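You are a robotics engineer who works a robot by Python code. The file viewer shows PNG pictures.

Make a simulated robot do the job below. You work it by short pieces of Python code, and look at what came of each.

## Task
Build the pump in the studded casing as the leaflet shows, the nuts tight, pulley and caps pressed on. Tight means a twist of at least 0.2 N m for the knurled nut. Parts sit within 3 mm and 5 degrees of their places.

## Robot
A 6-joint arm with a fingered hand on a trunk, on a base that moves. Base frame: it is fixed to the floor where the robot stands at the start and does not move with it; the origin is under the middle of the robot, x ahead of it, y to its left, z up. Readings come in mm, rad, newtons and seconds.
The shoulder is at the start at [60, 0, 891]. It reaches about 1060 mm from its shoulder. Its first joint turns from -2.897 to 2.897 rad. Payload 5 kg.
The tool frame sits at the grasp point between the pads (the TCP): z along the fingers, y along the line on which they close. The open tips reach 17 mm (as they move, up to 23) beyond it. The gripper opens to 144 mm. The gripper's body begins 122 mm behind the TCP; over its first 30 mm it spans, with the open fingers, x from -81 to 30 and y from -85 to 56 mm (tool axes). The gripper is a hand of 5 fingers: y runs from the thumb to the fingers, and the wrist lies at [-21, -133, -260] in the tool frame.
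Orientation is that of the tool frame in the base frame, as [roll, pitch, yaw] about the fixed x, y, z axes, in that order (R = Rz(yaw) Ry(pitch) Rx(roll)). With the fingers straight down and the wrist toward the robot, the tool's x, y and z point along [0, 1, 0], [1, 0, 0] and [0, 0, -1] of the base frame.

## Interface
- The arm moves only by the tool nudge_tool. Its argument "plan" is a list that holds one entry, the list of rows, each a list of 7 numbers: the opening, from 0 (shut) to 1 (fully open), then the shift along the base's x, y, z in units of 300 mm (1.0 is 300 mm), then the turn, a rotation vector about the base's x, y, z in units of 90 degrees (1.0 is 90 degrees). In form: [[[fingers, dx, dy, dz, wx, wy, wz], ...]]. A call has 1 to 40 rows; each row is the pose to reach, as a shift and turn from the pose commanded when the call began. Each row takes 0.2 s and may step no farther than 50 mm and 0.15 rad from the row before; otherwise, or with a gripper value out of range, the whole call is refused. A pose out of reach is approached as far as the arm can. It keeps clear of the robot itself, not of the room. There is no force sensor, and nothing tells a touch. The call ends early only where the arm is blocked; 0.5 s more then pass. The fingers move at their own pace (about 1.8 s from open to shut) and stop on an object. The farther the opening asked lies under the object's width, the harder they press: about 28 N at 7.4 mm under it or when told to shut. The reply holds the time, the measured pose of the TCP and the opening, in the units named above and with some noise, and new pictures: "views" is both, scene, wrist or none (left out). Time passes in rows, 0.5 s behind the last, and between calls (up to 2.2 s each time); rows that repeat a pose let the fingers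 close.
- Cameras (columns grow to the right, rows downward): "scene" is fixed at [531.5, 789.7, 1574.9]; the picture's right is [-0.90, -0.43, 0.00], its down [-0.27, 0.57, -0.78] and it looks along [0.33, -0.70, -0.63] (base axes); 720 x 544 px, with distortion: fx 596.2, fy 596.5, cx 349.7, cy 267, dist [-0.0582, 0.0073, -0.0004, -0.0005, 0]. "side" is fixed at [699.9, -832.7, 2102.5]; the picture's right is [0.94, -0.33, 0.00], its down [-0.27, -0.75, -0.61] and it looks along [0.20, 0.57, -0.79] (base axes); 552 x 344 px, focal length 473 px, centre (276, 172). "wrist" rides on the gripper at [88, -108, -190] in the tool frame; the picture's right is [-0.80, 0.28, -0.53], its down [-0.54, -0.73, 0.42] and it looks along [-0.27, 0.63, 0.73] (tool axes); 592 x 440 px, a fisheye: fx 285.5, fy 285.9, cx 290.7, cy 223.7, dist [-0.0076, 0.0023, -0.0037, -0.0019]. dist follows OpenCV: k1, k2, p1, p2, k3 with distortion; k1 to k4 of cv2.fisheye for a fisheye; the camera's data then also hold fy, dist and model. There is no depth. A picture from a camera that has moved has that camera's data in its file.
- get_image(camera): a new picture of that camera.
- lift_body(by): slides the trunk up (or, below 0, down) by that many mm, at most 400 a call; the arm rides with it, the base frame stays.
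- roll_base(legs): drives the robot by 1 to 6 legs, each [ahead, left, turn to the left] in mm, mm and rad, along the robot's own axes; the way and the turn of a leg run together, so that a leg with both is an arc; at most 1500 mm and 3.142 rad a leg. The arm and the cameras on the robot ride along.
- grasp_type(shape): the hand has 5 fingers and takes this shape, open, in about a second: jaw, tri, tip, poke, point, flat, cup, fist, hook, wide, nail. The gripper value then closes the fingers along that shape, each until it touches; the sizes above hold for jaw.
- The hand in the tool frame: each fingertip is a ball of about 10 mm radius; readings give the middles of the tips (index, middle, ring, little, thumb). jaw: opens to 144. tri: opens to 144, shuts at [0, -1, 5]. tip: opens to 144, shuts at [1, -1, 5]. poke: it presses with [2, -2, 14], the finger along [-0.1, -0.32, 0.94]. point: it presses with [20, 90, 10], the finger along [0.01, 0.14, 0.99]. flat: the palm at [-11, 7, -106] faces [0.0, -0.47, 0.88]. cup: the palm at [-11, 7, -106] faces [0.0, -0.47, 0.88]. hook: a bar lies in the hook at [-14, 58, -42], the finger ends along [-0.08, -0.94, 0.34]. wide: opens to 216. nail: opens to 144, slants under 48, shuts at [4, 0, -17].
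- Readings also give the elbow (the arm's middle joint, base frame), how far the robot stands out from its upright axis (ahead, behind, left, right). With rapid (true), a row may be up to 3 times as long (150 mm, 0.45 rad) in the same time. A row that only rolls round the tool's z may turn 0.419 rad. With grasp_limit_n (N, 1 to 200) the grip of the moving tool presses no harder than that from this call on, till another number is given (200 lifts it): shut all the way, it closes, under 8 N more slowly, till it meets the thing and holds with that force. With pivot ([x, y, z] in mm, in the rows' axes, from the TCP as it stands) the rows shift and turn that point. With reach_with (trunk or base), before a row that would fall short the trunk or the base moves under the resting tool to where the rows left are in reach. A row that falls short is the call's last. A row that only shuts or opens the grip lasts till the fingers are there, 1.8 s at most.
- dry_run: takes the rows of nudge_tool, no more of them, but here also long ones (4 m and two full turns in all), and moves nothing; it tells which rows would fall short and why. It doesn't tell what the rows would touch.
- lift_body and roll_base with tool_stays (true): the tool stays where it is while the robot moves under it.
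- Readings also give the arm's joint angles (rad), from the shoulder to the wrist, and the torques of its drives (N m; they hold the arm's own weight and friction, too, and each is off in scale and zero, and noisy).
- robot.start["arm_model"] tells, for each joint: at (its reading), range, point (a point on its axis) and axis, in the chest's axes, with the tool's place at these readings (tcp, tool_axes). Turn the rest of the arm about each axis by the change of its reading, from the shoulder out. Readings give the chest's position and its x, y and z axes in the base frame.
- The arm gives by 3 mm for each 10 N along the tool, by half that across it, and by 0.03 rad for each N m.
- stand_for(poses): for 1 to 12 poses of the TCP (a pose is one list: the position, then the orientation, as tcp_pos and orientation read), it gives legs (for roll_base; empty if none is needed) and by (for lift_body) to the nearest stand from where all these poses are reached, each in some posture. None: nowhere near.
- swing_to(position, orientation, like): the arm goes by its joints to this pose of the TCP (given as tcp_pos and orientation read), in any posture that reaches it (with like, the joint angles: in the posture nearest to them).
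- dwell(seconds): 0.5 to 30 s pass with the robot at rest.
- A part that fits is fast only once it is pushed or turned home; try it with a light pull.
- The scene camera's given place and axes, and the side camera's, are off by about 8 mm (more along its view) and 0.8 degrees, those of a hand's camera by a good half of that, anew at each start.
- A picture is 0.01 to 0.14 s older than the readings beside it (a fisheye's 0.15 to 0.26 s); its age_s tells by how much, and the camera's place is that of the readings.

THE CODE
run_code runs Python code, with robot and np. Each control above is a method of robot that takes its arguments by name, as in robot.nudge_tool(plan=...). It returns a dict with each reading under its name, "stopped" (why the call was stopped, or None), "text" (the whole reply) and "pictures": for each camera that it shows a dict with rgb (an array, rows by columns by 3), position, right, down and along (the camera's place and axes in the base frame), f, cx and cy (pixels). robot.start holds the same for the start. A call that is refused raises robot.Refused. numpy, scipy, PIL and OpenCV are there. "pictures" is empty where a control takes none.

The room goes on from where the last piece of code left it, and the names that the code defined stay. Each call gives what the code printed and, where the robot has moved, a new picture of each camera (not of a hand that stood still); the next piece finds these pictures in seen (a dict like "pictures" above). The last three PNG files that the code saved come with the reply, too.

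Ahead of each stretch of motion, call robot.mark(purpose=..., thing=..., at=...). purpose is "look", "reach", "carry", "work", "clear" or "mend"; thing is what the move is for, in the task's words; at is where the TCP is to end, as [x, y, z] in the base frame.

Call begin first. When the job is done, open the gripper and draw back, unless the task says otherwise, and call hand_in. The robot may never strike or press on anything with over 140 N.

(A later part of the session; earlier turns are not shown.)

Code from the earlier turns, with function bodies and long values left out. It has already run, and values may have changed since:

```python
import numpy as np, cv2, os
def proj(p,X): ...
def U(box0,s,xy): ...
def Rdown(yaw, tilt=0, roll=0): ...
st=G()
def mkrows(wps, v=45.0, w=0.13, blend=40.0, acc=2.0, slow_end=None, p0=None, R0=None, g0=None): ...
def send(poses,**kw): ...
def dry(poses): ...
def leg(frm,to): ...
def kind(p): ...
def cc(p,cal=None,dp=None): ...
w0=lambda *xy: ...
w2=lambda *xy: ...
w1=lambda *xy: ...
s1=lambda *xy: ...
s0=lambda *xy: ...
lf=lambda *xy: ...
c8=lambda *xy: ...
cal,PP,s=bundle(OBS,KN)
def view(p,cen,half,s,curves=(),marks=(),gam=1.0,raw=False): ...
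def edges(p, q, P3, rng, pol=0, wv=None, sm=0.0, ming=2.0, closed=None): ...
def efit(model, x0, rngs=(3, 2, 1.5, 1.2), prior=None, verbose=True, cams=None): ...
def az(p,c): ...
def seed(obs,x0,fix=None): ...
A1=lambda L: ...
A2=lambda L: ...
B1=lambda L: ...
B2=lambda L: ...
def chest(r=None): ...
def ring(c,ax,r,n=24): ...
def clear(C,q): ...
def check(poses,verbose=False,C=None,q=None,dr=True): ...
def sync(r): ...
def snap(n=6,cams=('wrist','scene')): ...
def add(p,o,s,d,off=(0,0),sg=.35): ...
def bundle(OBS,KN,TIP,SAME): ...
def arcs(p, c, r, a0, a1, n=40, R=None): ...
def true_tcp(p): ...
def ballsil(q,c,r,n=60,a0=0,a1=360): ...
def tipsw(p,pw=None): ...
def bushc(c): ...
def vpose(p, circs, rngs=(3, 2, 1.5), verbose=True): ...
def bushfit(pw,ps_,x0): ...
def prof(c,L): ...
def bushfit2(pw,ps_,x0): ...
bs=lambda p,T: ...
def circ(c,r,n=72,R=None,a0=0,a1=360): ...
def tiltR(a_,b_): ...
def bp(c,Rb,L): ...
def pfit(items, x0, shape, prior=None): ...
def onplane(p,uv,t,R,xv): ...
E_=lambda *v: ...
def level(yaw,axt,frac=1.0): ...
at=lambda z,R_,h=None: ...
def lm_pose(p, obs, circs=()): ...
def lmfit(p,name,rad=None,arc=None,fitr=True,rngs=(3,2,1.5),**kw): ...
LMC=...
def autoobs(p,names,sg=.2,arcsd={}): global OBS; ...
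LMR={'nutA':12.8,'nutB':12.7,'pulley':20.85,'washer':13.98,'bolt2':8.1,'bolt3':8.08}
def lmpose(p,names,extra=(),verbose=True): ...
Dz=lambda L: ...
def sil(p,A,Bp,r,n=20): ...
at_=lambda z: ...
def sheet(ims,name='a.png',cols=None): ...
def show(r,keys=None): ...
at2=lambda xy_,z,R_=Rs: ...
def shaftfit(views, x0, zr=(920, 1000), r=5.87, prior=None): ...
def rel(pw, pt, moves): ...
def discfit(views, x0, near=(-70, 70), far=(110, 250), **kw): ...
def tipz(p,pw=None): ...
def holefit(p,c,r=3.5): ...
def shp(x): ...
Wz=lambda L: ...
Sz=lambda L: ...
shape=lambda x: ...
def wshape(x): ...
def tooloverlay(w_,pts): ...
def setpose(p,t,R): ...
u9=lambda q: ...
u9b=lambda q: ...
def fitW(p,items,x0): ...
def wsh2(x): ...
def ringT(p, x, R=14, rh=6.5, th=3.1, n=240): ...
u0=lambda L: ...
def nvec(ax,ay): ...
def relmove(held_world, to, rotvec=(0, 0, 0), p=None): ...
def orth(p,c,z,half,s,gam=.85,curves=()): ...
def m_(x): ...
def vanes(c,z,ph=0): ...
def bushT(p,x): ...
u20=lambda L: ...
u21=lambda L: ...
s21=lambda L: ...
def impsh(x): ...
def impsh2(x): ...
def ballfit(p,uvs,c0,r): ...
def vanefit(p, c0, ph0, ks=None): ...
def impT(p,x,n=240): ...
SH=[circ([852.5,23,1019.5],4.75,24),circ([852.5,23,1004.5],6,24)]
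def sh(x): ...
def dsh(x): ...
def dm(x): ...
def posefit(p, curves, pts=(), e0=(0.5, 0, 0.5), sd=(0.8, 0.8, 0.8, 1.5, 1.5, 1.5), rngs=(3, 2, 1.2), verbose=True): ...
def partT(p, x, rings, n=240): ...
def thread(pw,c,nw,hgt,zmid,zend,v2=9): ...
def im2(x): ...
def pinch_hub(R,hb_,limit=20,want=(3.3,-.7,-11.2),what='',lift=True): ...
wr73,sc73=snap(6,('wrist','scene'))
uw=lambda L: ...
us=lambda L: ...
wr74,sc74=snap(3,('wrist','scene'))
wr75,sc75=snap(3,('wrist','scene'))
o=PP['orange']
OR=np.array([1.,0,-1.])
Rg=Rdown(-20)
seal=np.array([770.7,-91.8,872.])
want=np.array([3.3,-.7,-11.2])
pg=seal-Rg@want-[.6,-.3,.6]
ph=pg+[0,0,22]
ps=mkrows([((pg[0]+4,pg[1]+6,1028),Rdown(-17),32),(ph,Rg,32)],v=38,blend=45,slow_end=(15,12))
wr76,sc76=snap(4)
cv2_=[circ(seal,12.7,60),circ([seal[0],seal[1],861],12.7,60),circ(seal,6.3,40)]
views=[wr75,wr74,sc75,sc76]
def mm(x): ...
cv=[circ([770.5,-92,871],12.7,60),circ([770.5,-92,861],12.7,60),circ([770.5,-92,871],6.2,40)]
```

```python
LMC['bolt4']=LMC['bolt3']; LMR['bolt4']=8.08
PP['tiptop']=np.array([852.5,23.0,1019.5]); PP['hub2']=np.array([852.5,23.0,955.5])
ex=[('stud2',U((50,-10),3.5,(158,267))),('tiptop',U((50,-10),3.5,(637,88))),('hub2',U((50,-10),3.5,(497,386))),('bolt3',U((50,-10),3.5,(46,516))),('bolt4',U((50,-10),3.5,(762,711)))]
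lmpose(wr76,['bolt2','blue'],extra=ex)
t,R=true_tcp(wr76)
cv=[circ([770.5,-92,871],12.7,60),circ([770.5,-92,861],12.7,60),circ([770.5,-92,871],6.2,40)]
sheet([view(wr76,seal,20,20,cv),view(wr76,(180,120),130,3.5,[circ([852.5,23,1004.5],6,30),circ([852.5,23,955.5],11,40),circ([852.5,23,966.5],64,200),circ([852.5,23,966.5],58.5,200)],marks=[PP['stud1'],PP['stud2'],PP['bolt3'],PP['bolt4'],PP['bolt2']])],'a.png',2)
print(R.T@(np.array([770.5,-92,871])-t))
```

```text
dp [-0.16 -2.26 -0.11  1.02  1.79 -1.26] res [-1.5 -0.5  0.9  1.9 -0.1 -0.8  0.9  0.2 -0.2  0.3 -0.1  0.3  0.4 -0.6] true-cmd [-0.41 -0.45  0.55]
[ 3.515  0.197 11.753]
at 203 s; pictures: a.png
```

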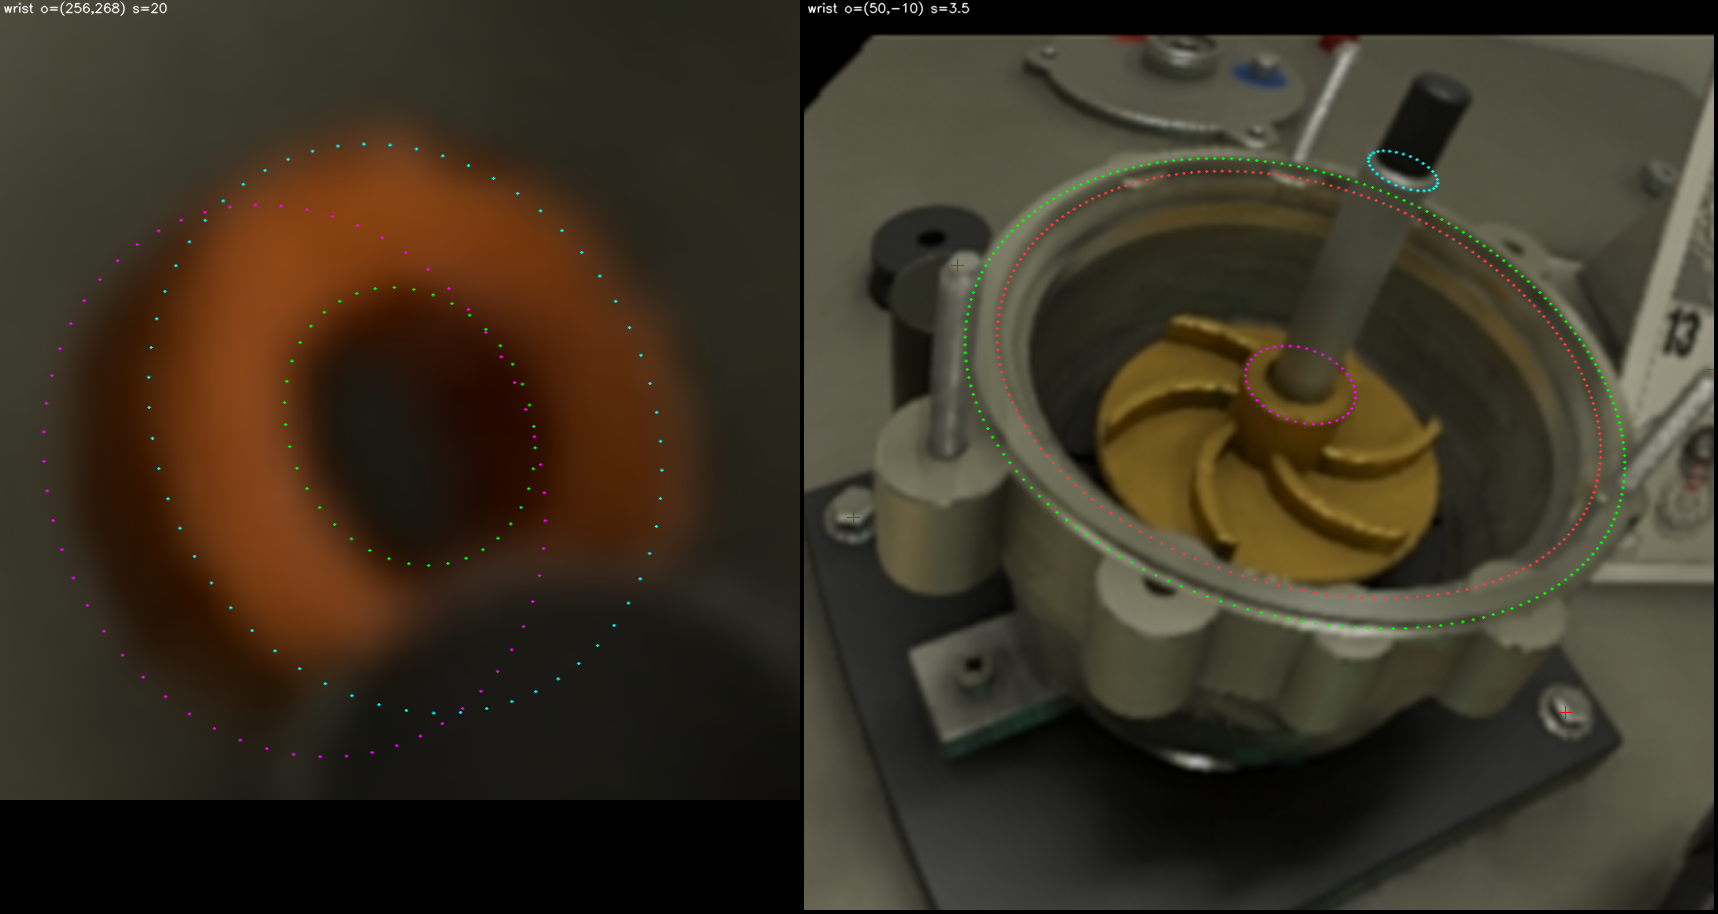

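```python
xs=efit(lambda x:[dict(p=wr76,P=arcs(wr76,[x[0],x[1],871.5],13.0,40,300,40),wv=OR),dict(p=wr76,P=arcs(wr76,[x[0],x[1],871.5],6.0,40,300,24),wv=OR)],[770.5,-92],(2,1.5,1))
t,R=true_tcp(wr76); hb=R.T@(np.r_[xs,871.5]-t); print(hb)
def pinch(R,hb_,D,limit=20,want=(3.3,-.7,-11.2),v=7,n=5):
    d=R@(hb_-np.array(want)); pg=st.p+d; Rr=st.R.copy()
    ps=mkrows([(pg,Rr,D+5)],v=v,acc=1)+[(pg,Rr,D)]+[(pg,Rr,0)]*n
    r=send(ps,grasp_limit_n=limit)
    ft=np.array(r['fingertips']); dd=np.linalg.norm(ft[0]-ft[4]); print('d',dd,'want',D+12.5)
    return dd,pg
if np.linalg.norm(hb[:2]-[3.3,-.7])<2.5:
    dd,pg=pinch(R,hb,25.5)
    if abs(dd-38)<2.5:
        robot.mark(purpose="carry",thing="orange seal",at=[852.3,19,962])
        r=send(mkrows([(pg+[0,0,10],None,0)],v=5,acc=1))
    wr77,sc77=snap(4)
    sheet([view(wr77,(290,280),40,10),view(sc77,seal+[0,0,10],28,14)],'a.png',2)
```

```text
fit [770.19 -92.58] +- [0.1 0.1] n [27, 20] med 0.125
[ 2.866  0.101 11.253]
t 206.7 tcp [771.3, -95.4, 860.7] yaw -19.9 gap 16.6 q [-1.2   0.39  2.4  -1.2   0.92  2.4 ] tq [ -0.5 -11.8  -8.8  -0.6   1.    0. ] chest 1180.5 tips [4.3, 19.3, -15.2] [-11.7, -3.6, -83.1] [2.9, -20.8, -17.0]
  rows 11 err [1.2 0.  1. ] [0.002 0.005 0.002]
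d 40.164785571443055 want 38.0
t 207.8 tcp [769.8, -95.8, 869.6] yaw -20.0 gap 16.6 q [-1.2   0.36  2.4  -1.18  0.94  2.37] tq [  0.3 -12.   -8.9  -0.8   0.8  -0. ] chest 1180.5 tips [4.3, 19.7, -15.0] [-11.9, -3.3, -82.8] [2.9, -20.8, -17.0]
  rows 4 err [-0.3 -0.4 -0.1] [ 0.001  0.006 -0.001]
  cam-tcp err [0.28 0.84 0.41] [0.002 0.004 0.003]
at 208 s; pictures: scene, wrist, side, a.png
```

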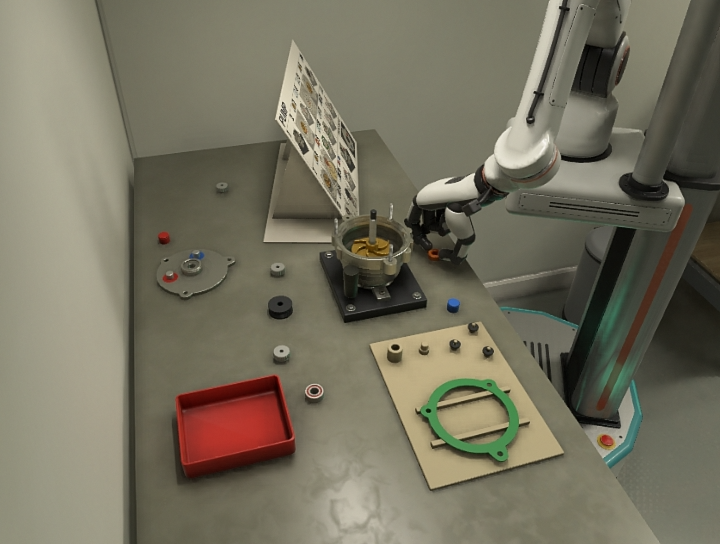

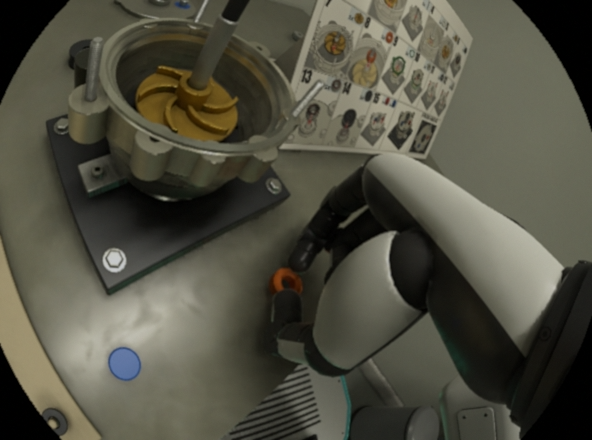

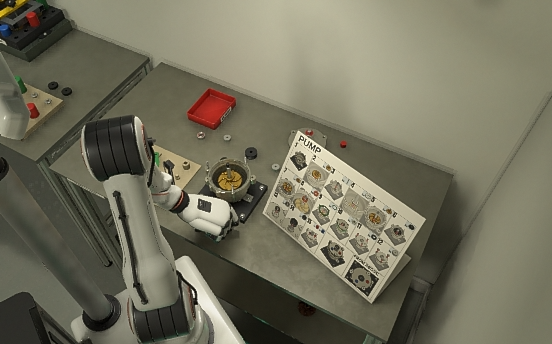

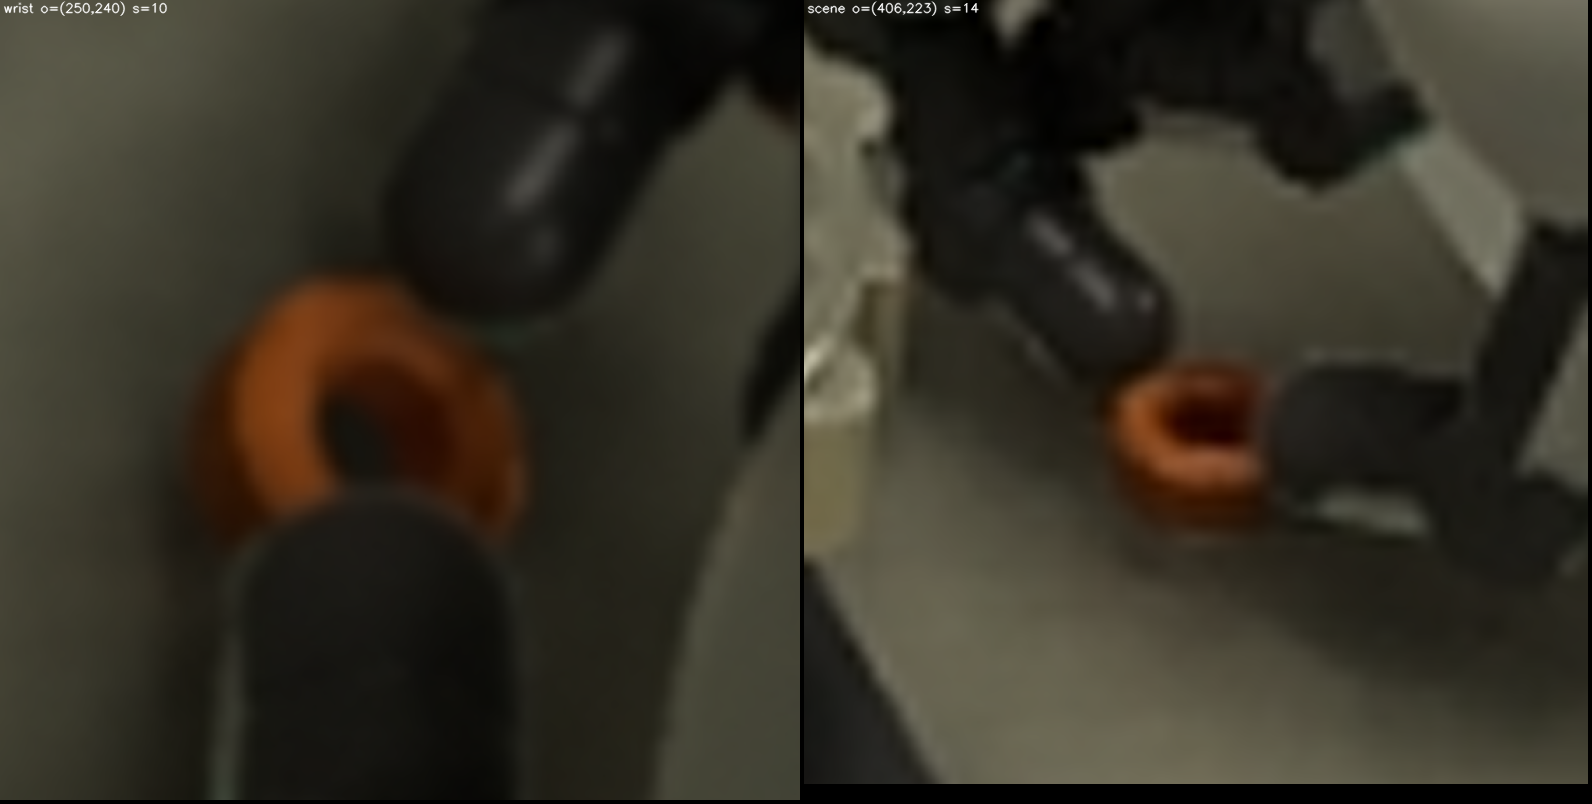

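```python
R5=Rdown(-5)
hS=np.array([3.5,-1,-10.5])
ph=np.array([852.5,23.0,1023.5+10.5])-R5@hS-[.5,-.5,.6]
ps=mkrows([((pg[0]+2,pg[1]+2,1035),Rdown(-14),0),(ph+[0,0,6],R5,0),(ph,R5,0)],v=30,blend=[45,5],slow_end=(8,6))
check(ps,dr=True); print(ph)
r=send(ps+[ps[-1]])
wr78,sc78=snap(4)
lmpose(wr78,['nutA','nutB','pulley','bear','bolt2','bolt3'])
x0=np.r_[hS,0,0]; rings=[(0,12.8),(0,6.2),(10.5,12.8)]
sheet([view(wr78,(288,282),26,16,partT(wr78,x0,rings)),view(sc78,(852,23,1025),22,19,partT(wr78,x0,rings))],'a.png',2)
```

```text
n 15 min clear [267  90 357] max dq 0.1 min|q6| 0.96 q end [-1.04  0.19  0.    2.08 -1.13  1.08  1.64]
every row is in reach
[ 852.691   19.926 1022.9  ]
t 211.1 tcp [853.3, 19.2, 1023.7] yaw -5.2 gap 15.8 q [-1.04  0.19  2.08 -1.13  1.09  1.64] tq [ -0.2 -14.4 -17.   -1.6   0.    0. ] chest 1180.5 tips [4.5, 19.2, -15.4] [-12.0, -2.3, -84.1] [2.8, -18.9, -16.3]
  rows 16 err [ 0.6 -0.7  0.8] [ 0.001 -0.001 -0.004]
  cam-tcp err [-0.39  1.26  0.97] [ 0.004  0.001 -0.002]
dp [ 0.85 -1.25 -0.83 -3.51 -0.24  1.23] res [-0.  -0.  -0.1  0.1 -0.1 -0.1  0.2  0.   0.1 -0.1  0.1  0.1] true-cmd [0.46 0.01 0.14]
at 211 s; pictures: scene, wrist, side, a.png
```

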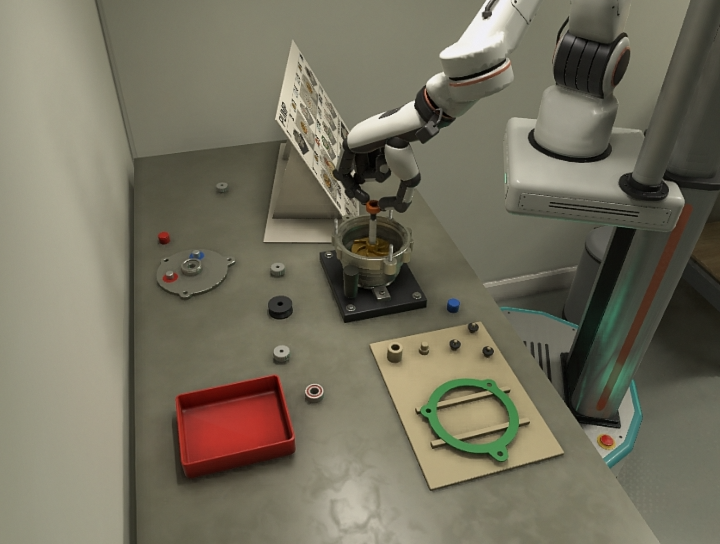

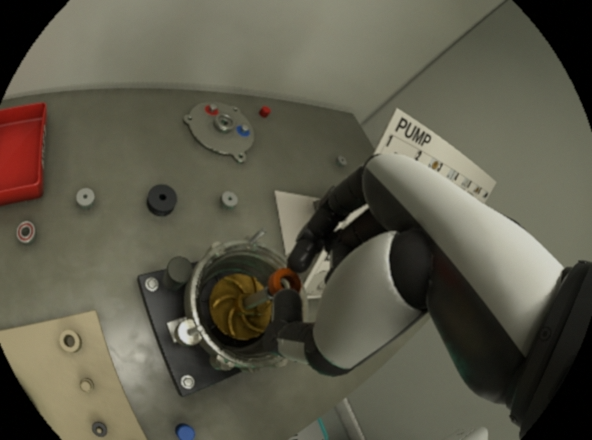

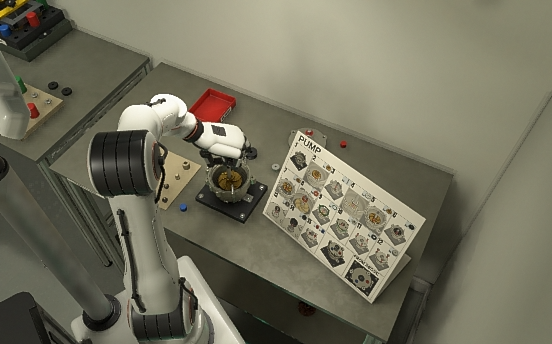

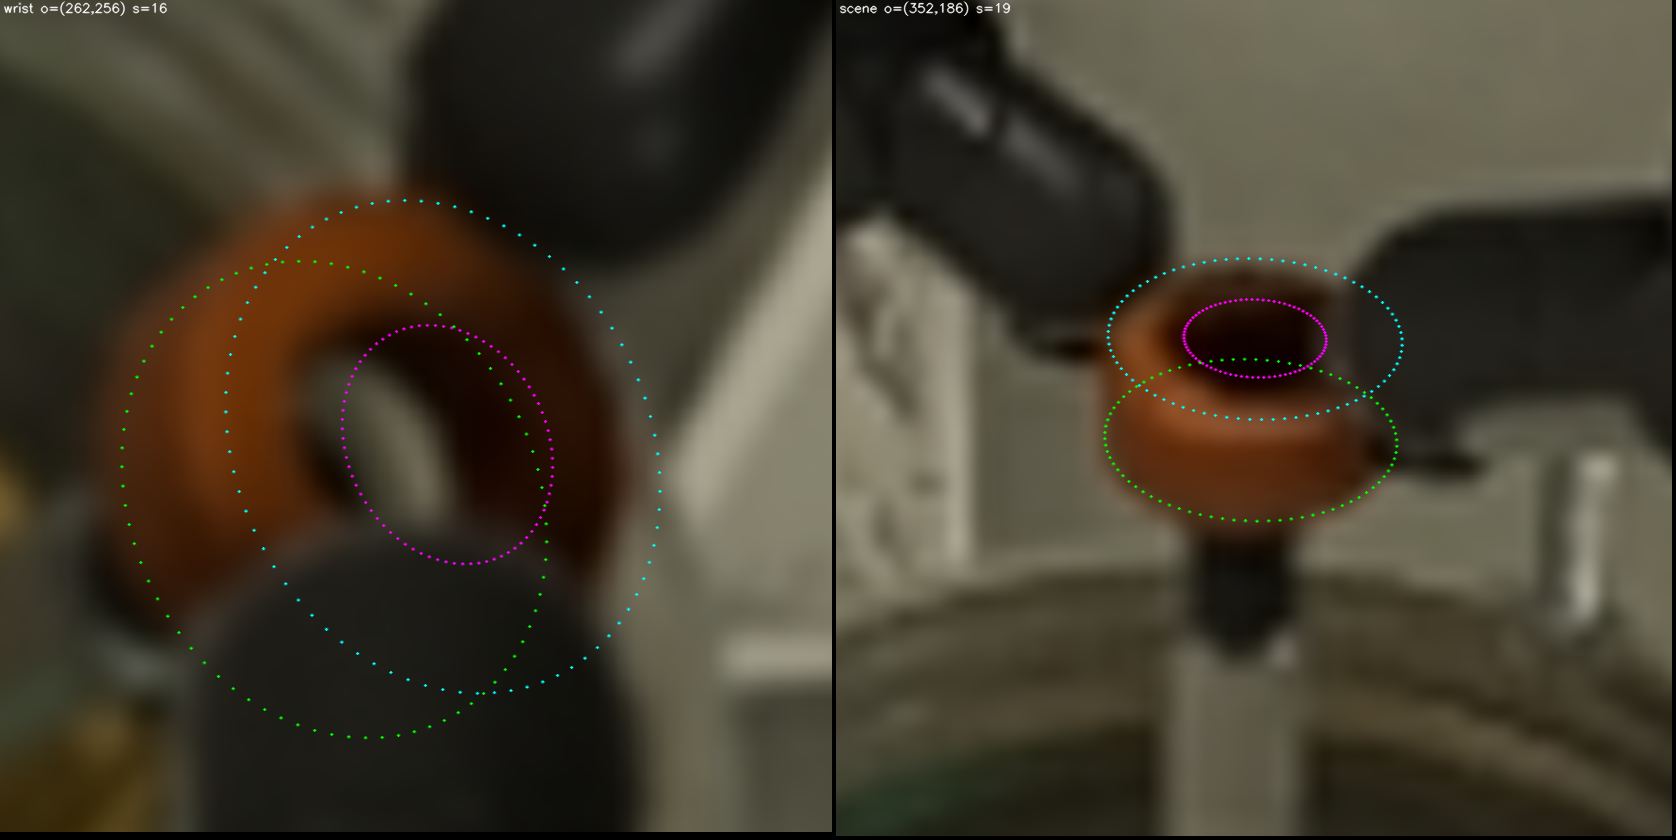

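```python
uw=lambda L:[U((262,256),16,q) for q in L]
us=lambda L:[U((352,186),19,(q[0]-836,q[1])) for q in L]
it=[(wr78,0,uw([(370,187),(625,470),(600,360),(185,420),(215,530),(260,225)])),
    (wr78,1,uw([(290,400),(330,335),(385,315),(320,500)])),
    (wr78,2,uw([(95,440),(120,330),(180,265),(110,550),(150,620)])),
    (sc78,0,us([(1097,340),(1245,268),(1160,415),(1250,432)])),
    (sc78,1,us([(1168,345),(1250,392),(1250,300)])),
    (sc78,2,us([(1100,450),(1170,518),(1250,535),(1330,510)]))]
xi=pfit(it,np.r_[hS,0,0],lambda x:partT(wr78,x,[(0,12.9),(0,6.4),(10,12.9)]),prior=np.array([2,2,2,4,4]))
t,R=true_tcp(wr78); nw=R@nvec(*xi[3:]); c=t+R@xi[:3]
print(c,nw,c-10*nw)
sheet([view(wr78,(280,285),34,12,partT(wr78,xi,rings)+SH),view(sc78,(852,23,1015),22,19,partT(wr78,xi,rings)+SH)],'a.png',2)
```

```text
pfit [  5.55  -1.54 -10.45   0.5   -0.95] res [-0.1 -0.2 -0.3 -0.1  0.  -0.1  0.7  0.  -0.3  0.4 -0.5 -0.   0.2 -0.2 -0.3  0.2  0.  -0.  -0.2  0.4 -0.   0.5 -0.2  0.   0.2 -0.4  0.3 -0.1  0.   0.  -0.1]
[ 852.112   25.598 1033.495] [-0.015  0.01   1.   ] [ 852.262   25.5   1023.497]
at 211 s; pictures: a.png
```

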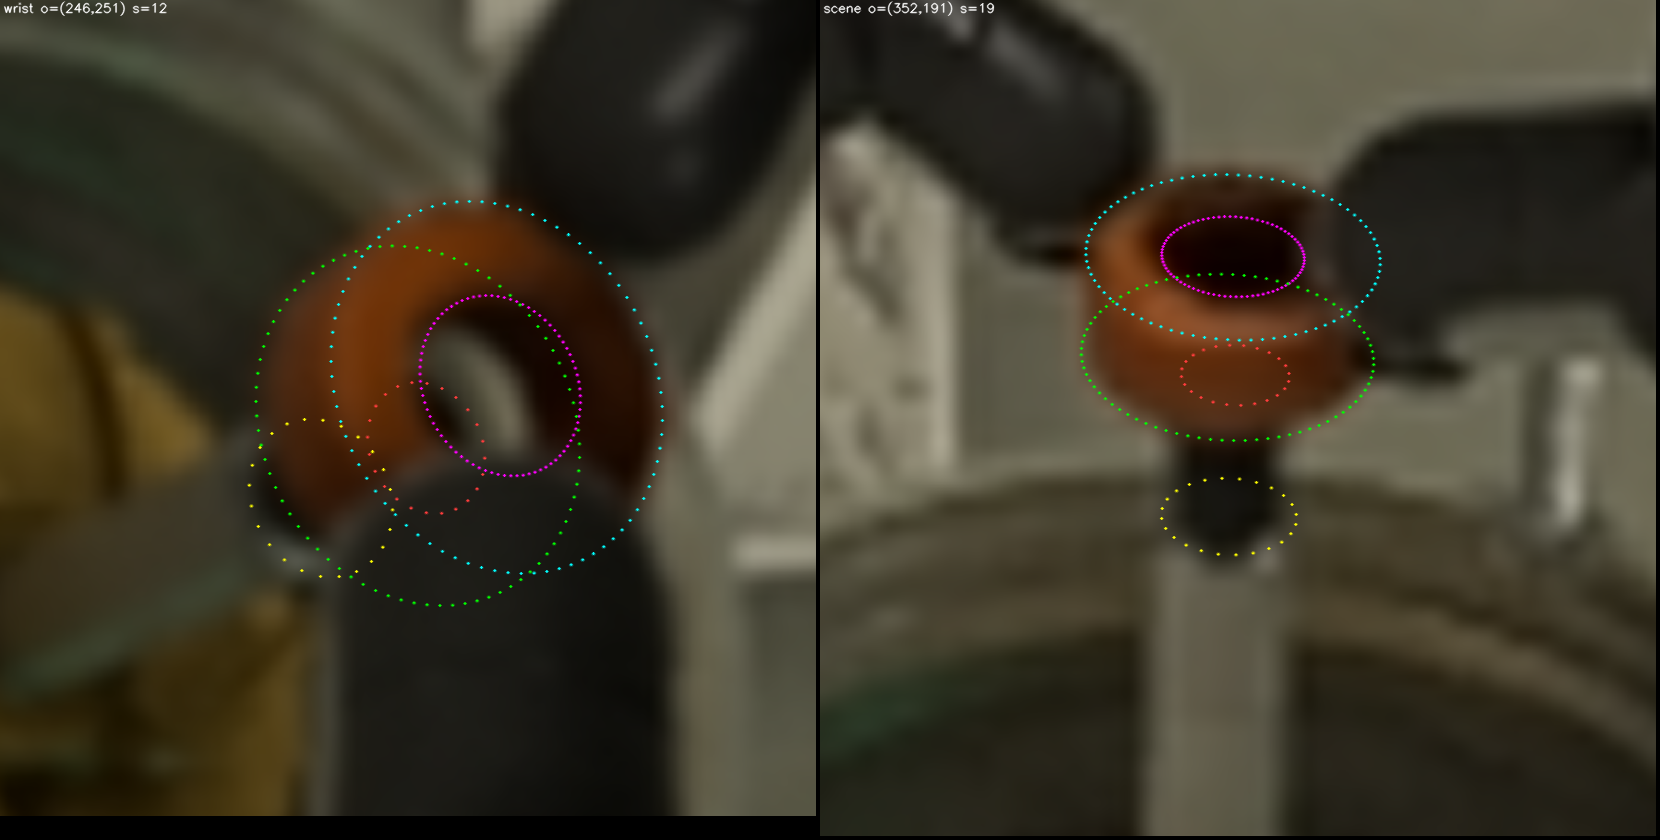

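```python
r=thread(wr78,c+[-.2,-.2,0],nw,10,997,963)
wr79,sc79=snap(3)
sheet([view(wr79,(285,283),34,12),view(sc79,(852,23,1005),22,19)],'a.png',2)
```

```text
t 213.1 tcp [854.2, 18.4, 997.1] yaw -5.3 gap 15.8 q [-1.03  0.23  2.11 -1.13  1.02  1.71] tq [ -0.5 -14.4 -16.7  -1.5   0.1   0. ] chest 1180.5 tips [4.5, 19.2, -15.4] [-12.0, -2.3, -84.1] [4.1, -20.5, -16.9]
  rows 8 err [1.  0.8 0.8] [-0.002 -0.003 -0.004]
  cam-tcp err [0.09 0.44 2.35] [-0.004 -0.002 -0.001]
at 213 s; pictures: scene, wrist, side, a.png
```

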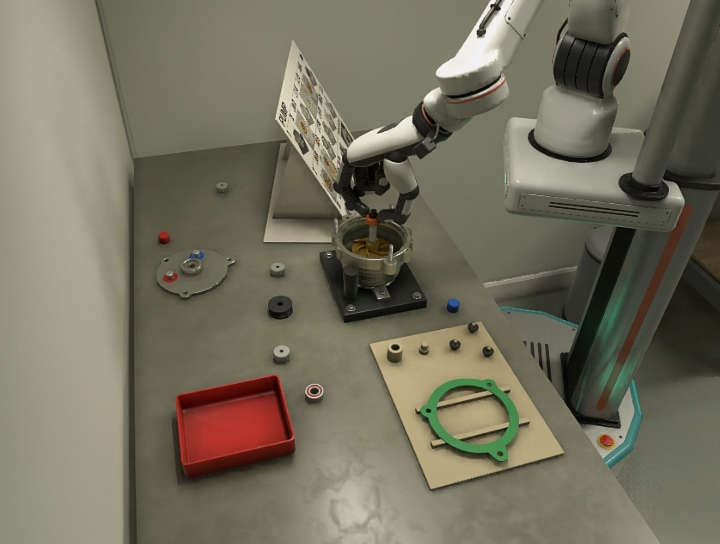

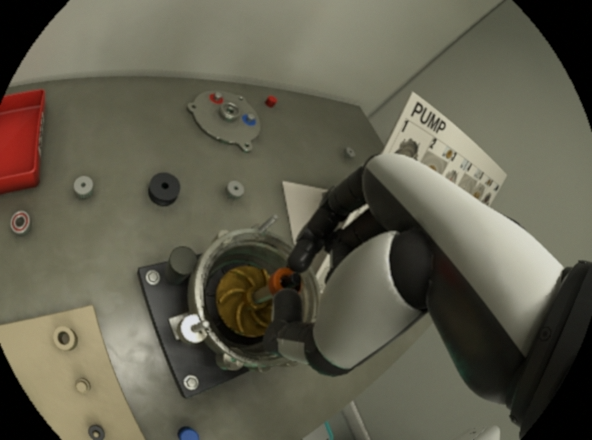

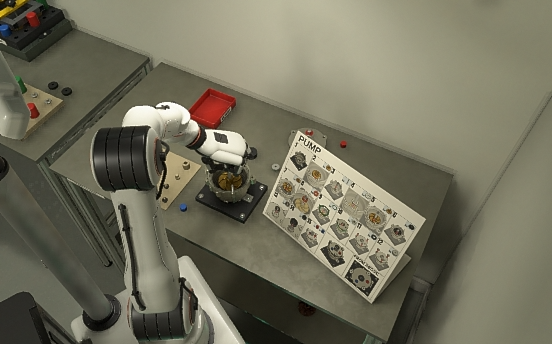

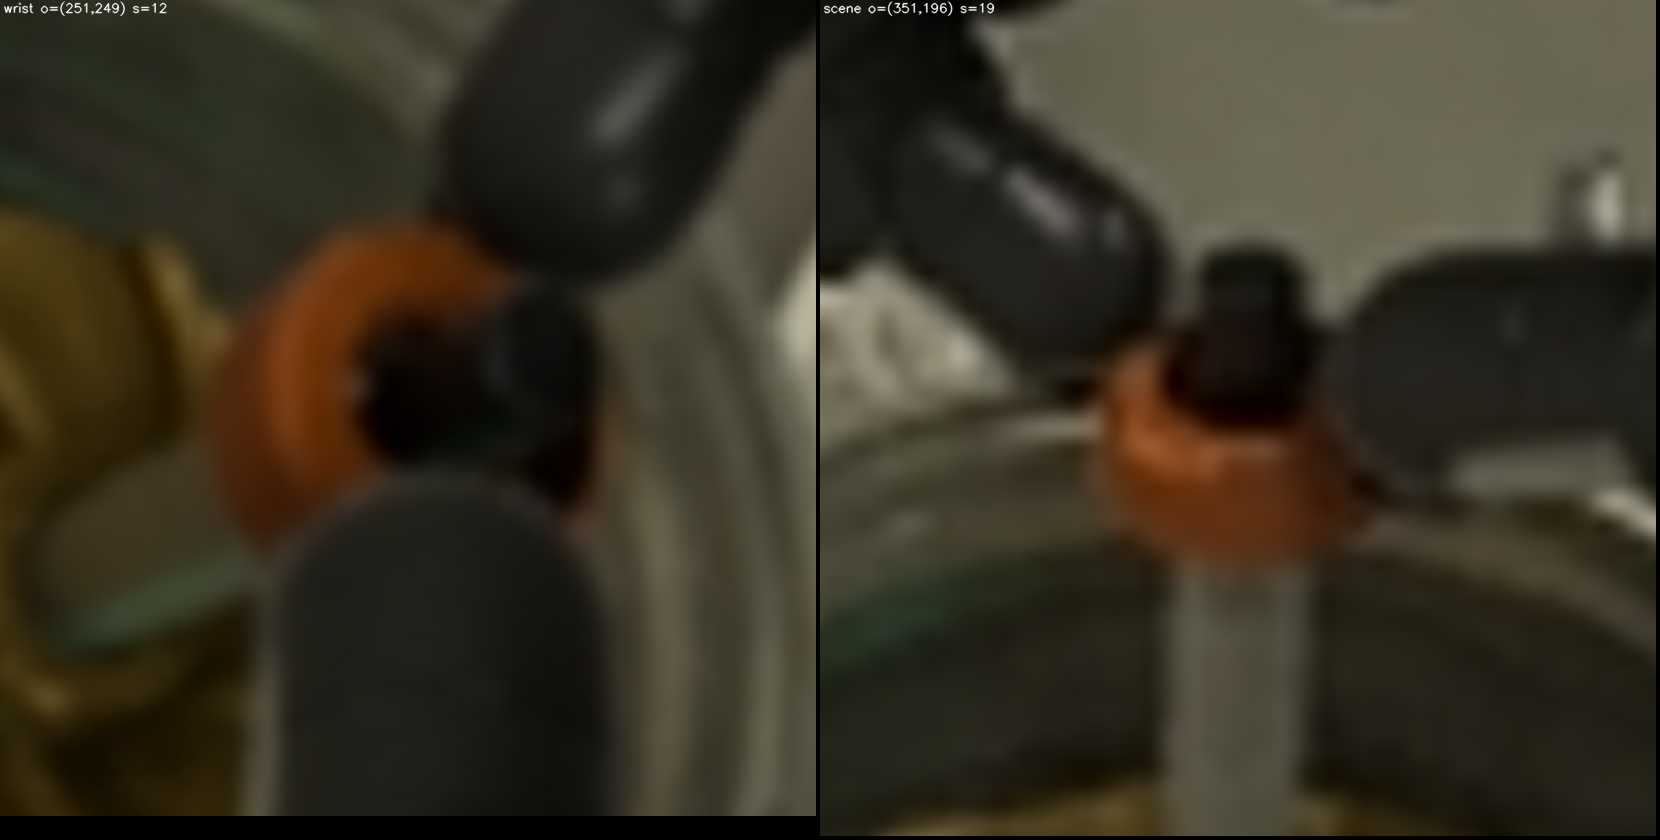

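```python
pL=st.p.copy(); pL[2]=960; Rr=st.R.copy()
r=send(mkrows([(pL,Rr,0)],v=9,acc=1.5))
if abs(r['tcp_pos'][2]-960)<3:
    robot.mark(purpose="clear",thing="orange seal",at=list(pL+[0,0,72]))
    ps=[(pL,Rr,30)]*2+mkrows([(pL+[0,0,72],Rr,32)],v=25,acc=1.5,g0=30)
    r=send(ps)
wr80,sc80=snap(4,('wrist','scene'))
lmpose(wr80,['nutA','nutB','pulley','bear','bolt2','bolt3'])
cv=[circ([852.5,23.0,965.8],12.8,60),circ([852.5,23.0,955.5],12.8,60)]
sheet([view(wr80,(852,23,960),60,7,cv),view(sc80,(852,23,965),45,9,cv)],'a.png')
```

```text
t 214.6 tcp [853.9, 16.8, 959.8] yaw -5.3 gap 15.8 q [-1.03  0.3   2.12 -1.17  0.96  1.82] tq [ -0.6 -15.3 -15.4  -1.4   0.2  -0. ] chest 1180.5 tips [4.5, 19.2, -15.4] [-12.0, -2.3, -84.1] [5.4, -19.6, -16.8]
  rows 6 err [ 0.7 -0.8 -0.2] [-0.002 -0.003 -0.005]
t 217.4 tcp [854.1, 16.9, 1032.5] yaw -5.3 gap 31.9 q [-1.03  0.17  2.08 -1.1   1.09  1.61] tq [ -0.1 -13.6 -17.6  -1.6  -0.1  -0. ] chest 1180.5 tips [2.9, 26.5, -16.3] [-12.1, -6.6, -66.9] [2.9, -26.9, -17.5]
  rows 7 err [ 0.9 -0.7  0.5] [-0.001 -0.003 -0.004]
  cam-tcp err [2.16 0.66 0.47] [-0.003 -0.001 -0.001]
dp [-0.98 -0.46  0.26 -0.25  0.33  0.68] res [-0.1 -0.   0.   0.  -0.  -0.1  0.1 -0.   0.   0.1  0.   0.2] true-cmd [1.18 0.2  0.73]
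at 217 s; pictures: scene, wrist, side, a.png
```

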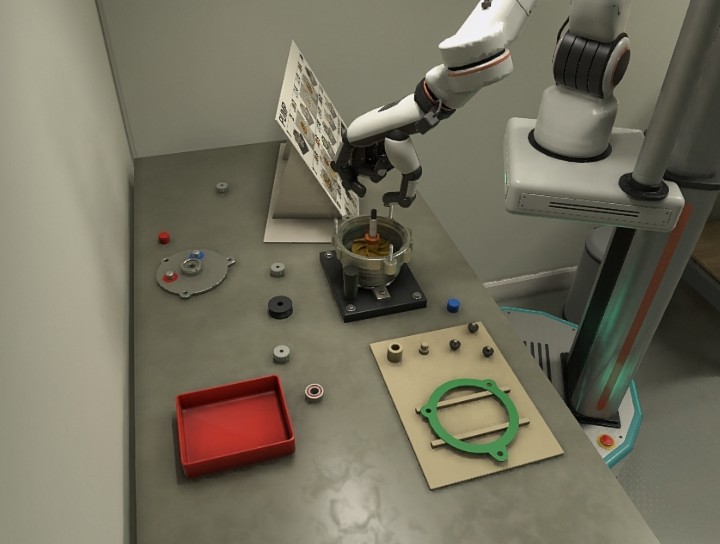

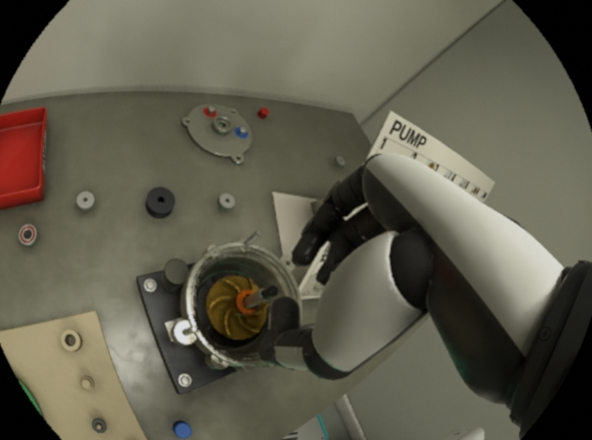

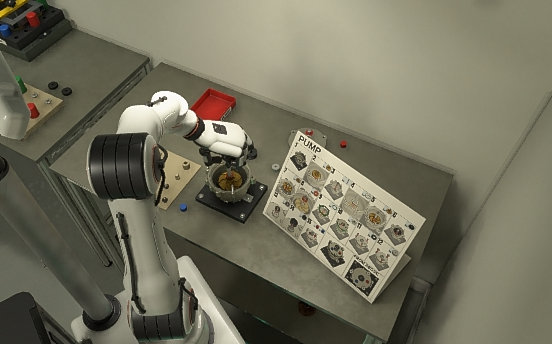

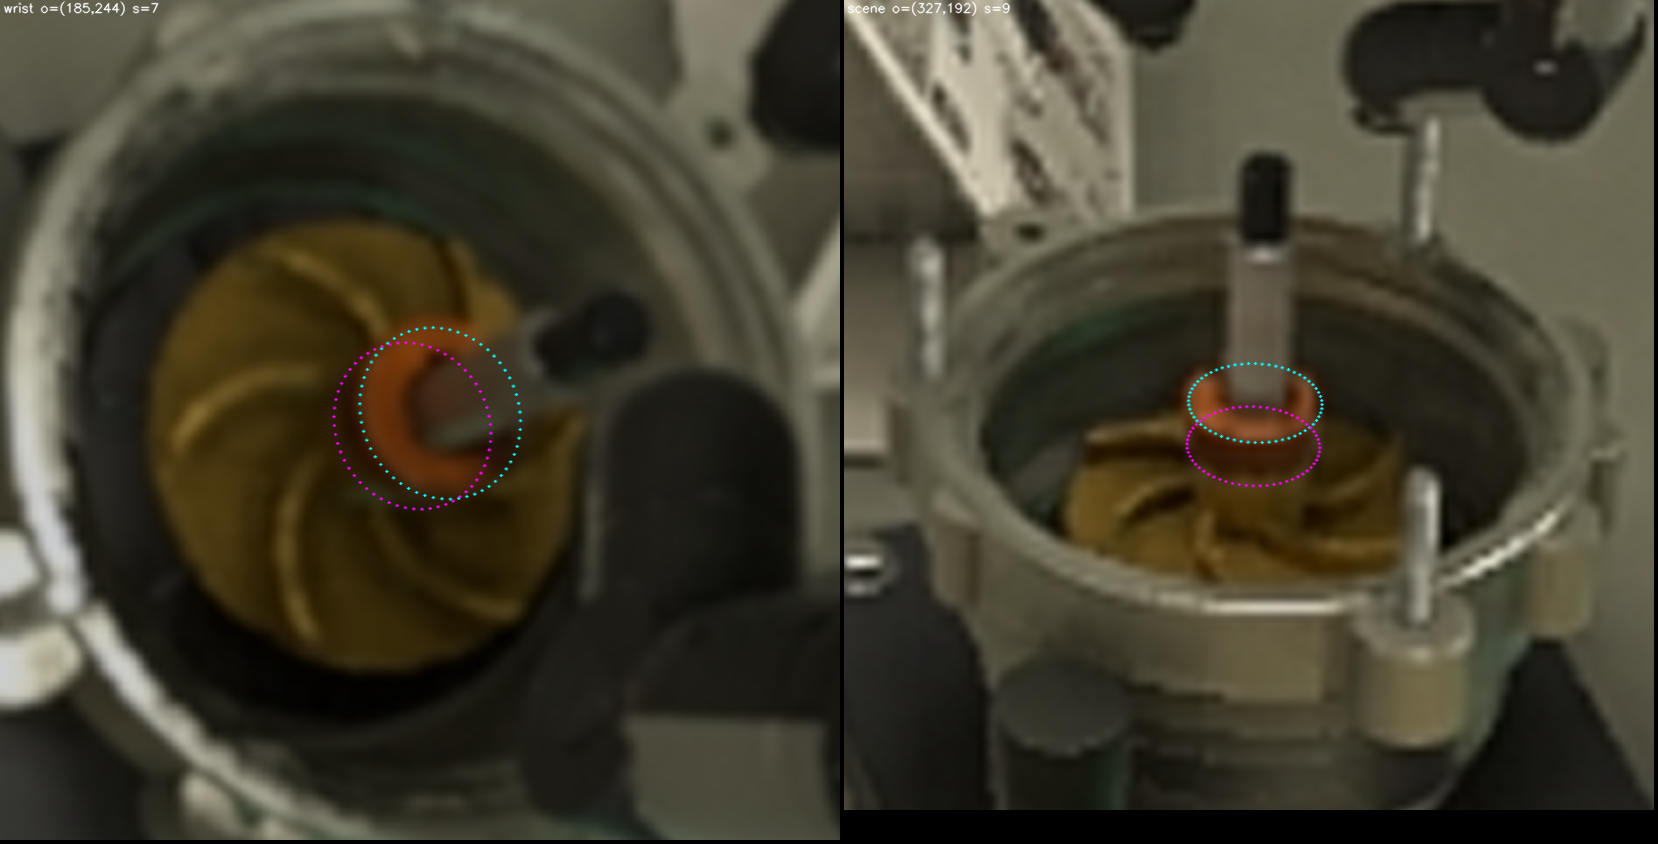

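```python
for n in [24,25,31,37,38,39,41,43]:
    p=globals()['wr%d'%n]; q=cc(p); print(n,np.array(p['position']).round(0),proj(q,[610,240,875])[0].round(0),'dp' in p)
sheet([orth(globals()['wr%d'%n],(610,240),875,100,3) for n in [24,25,31,37,38,39,41,43]]+[orth(sc80,(610,240),875,100,3)],'a.png',3)
```

```text
24 [ 604.  221. 1217.] [110. 351.] True
25 [ 598.  219. 1170.] [112. 345.] True
31 [ 613.  261. 1070.] [151. 379.] False
37 [ 637.  257. 1088.] [143. 394.] False
38 [ 598.  241. 1111.] [130. 345.] True
39 [488.  62. 998.] [250. 146.] True
41 [490.  65. 964.] [275. 134.] False
43 [ 498.   74. 1040.] [214. 153.] False
at 217 s; pictures: a.png
```

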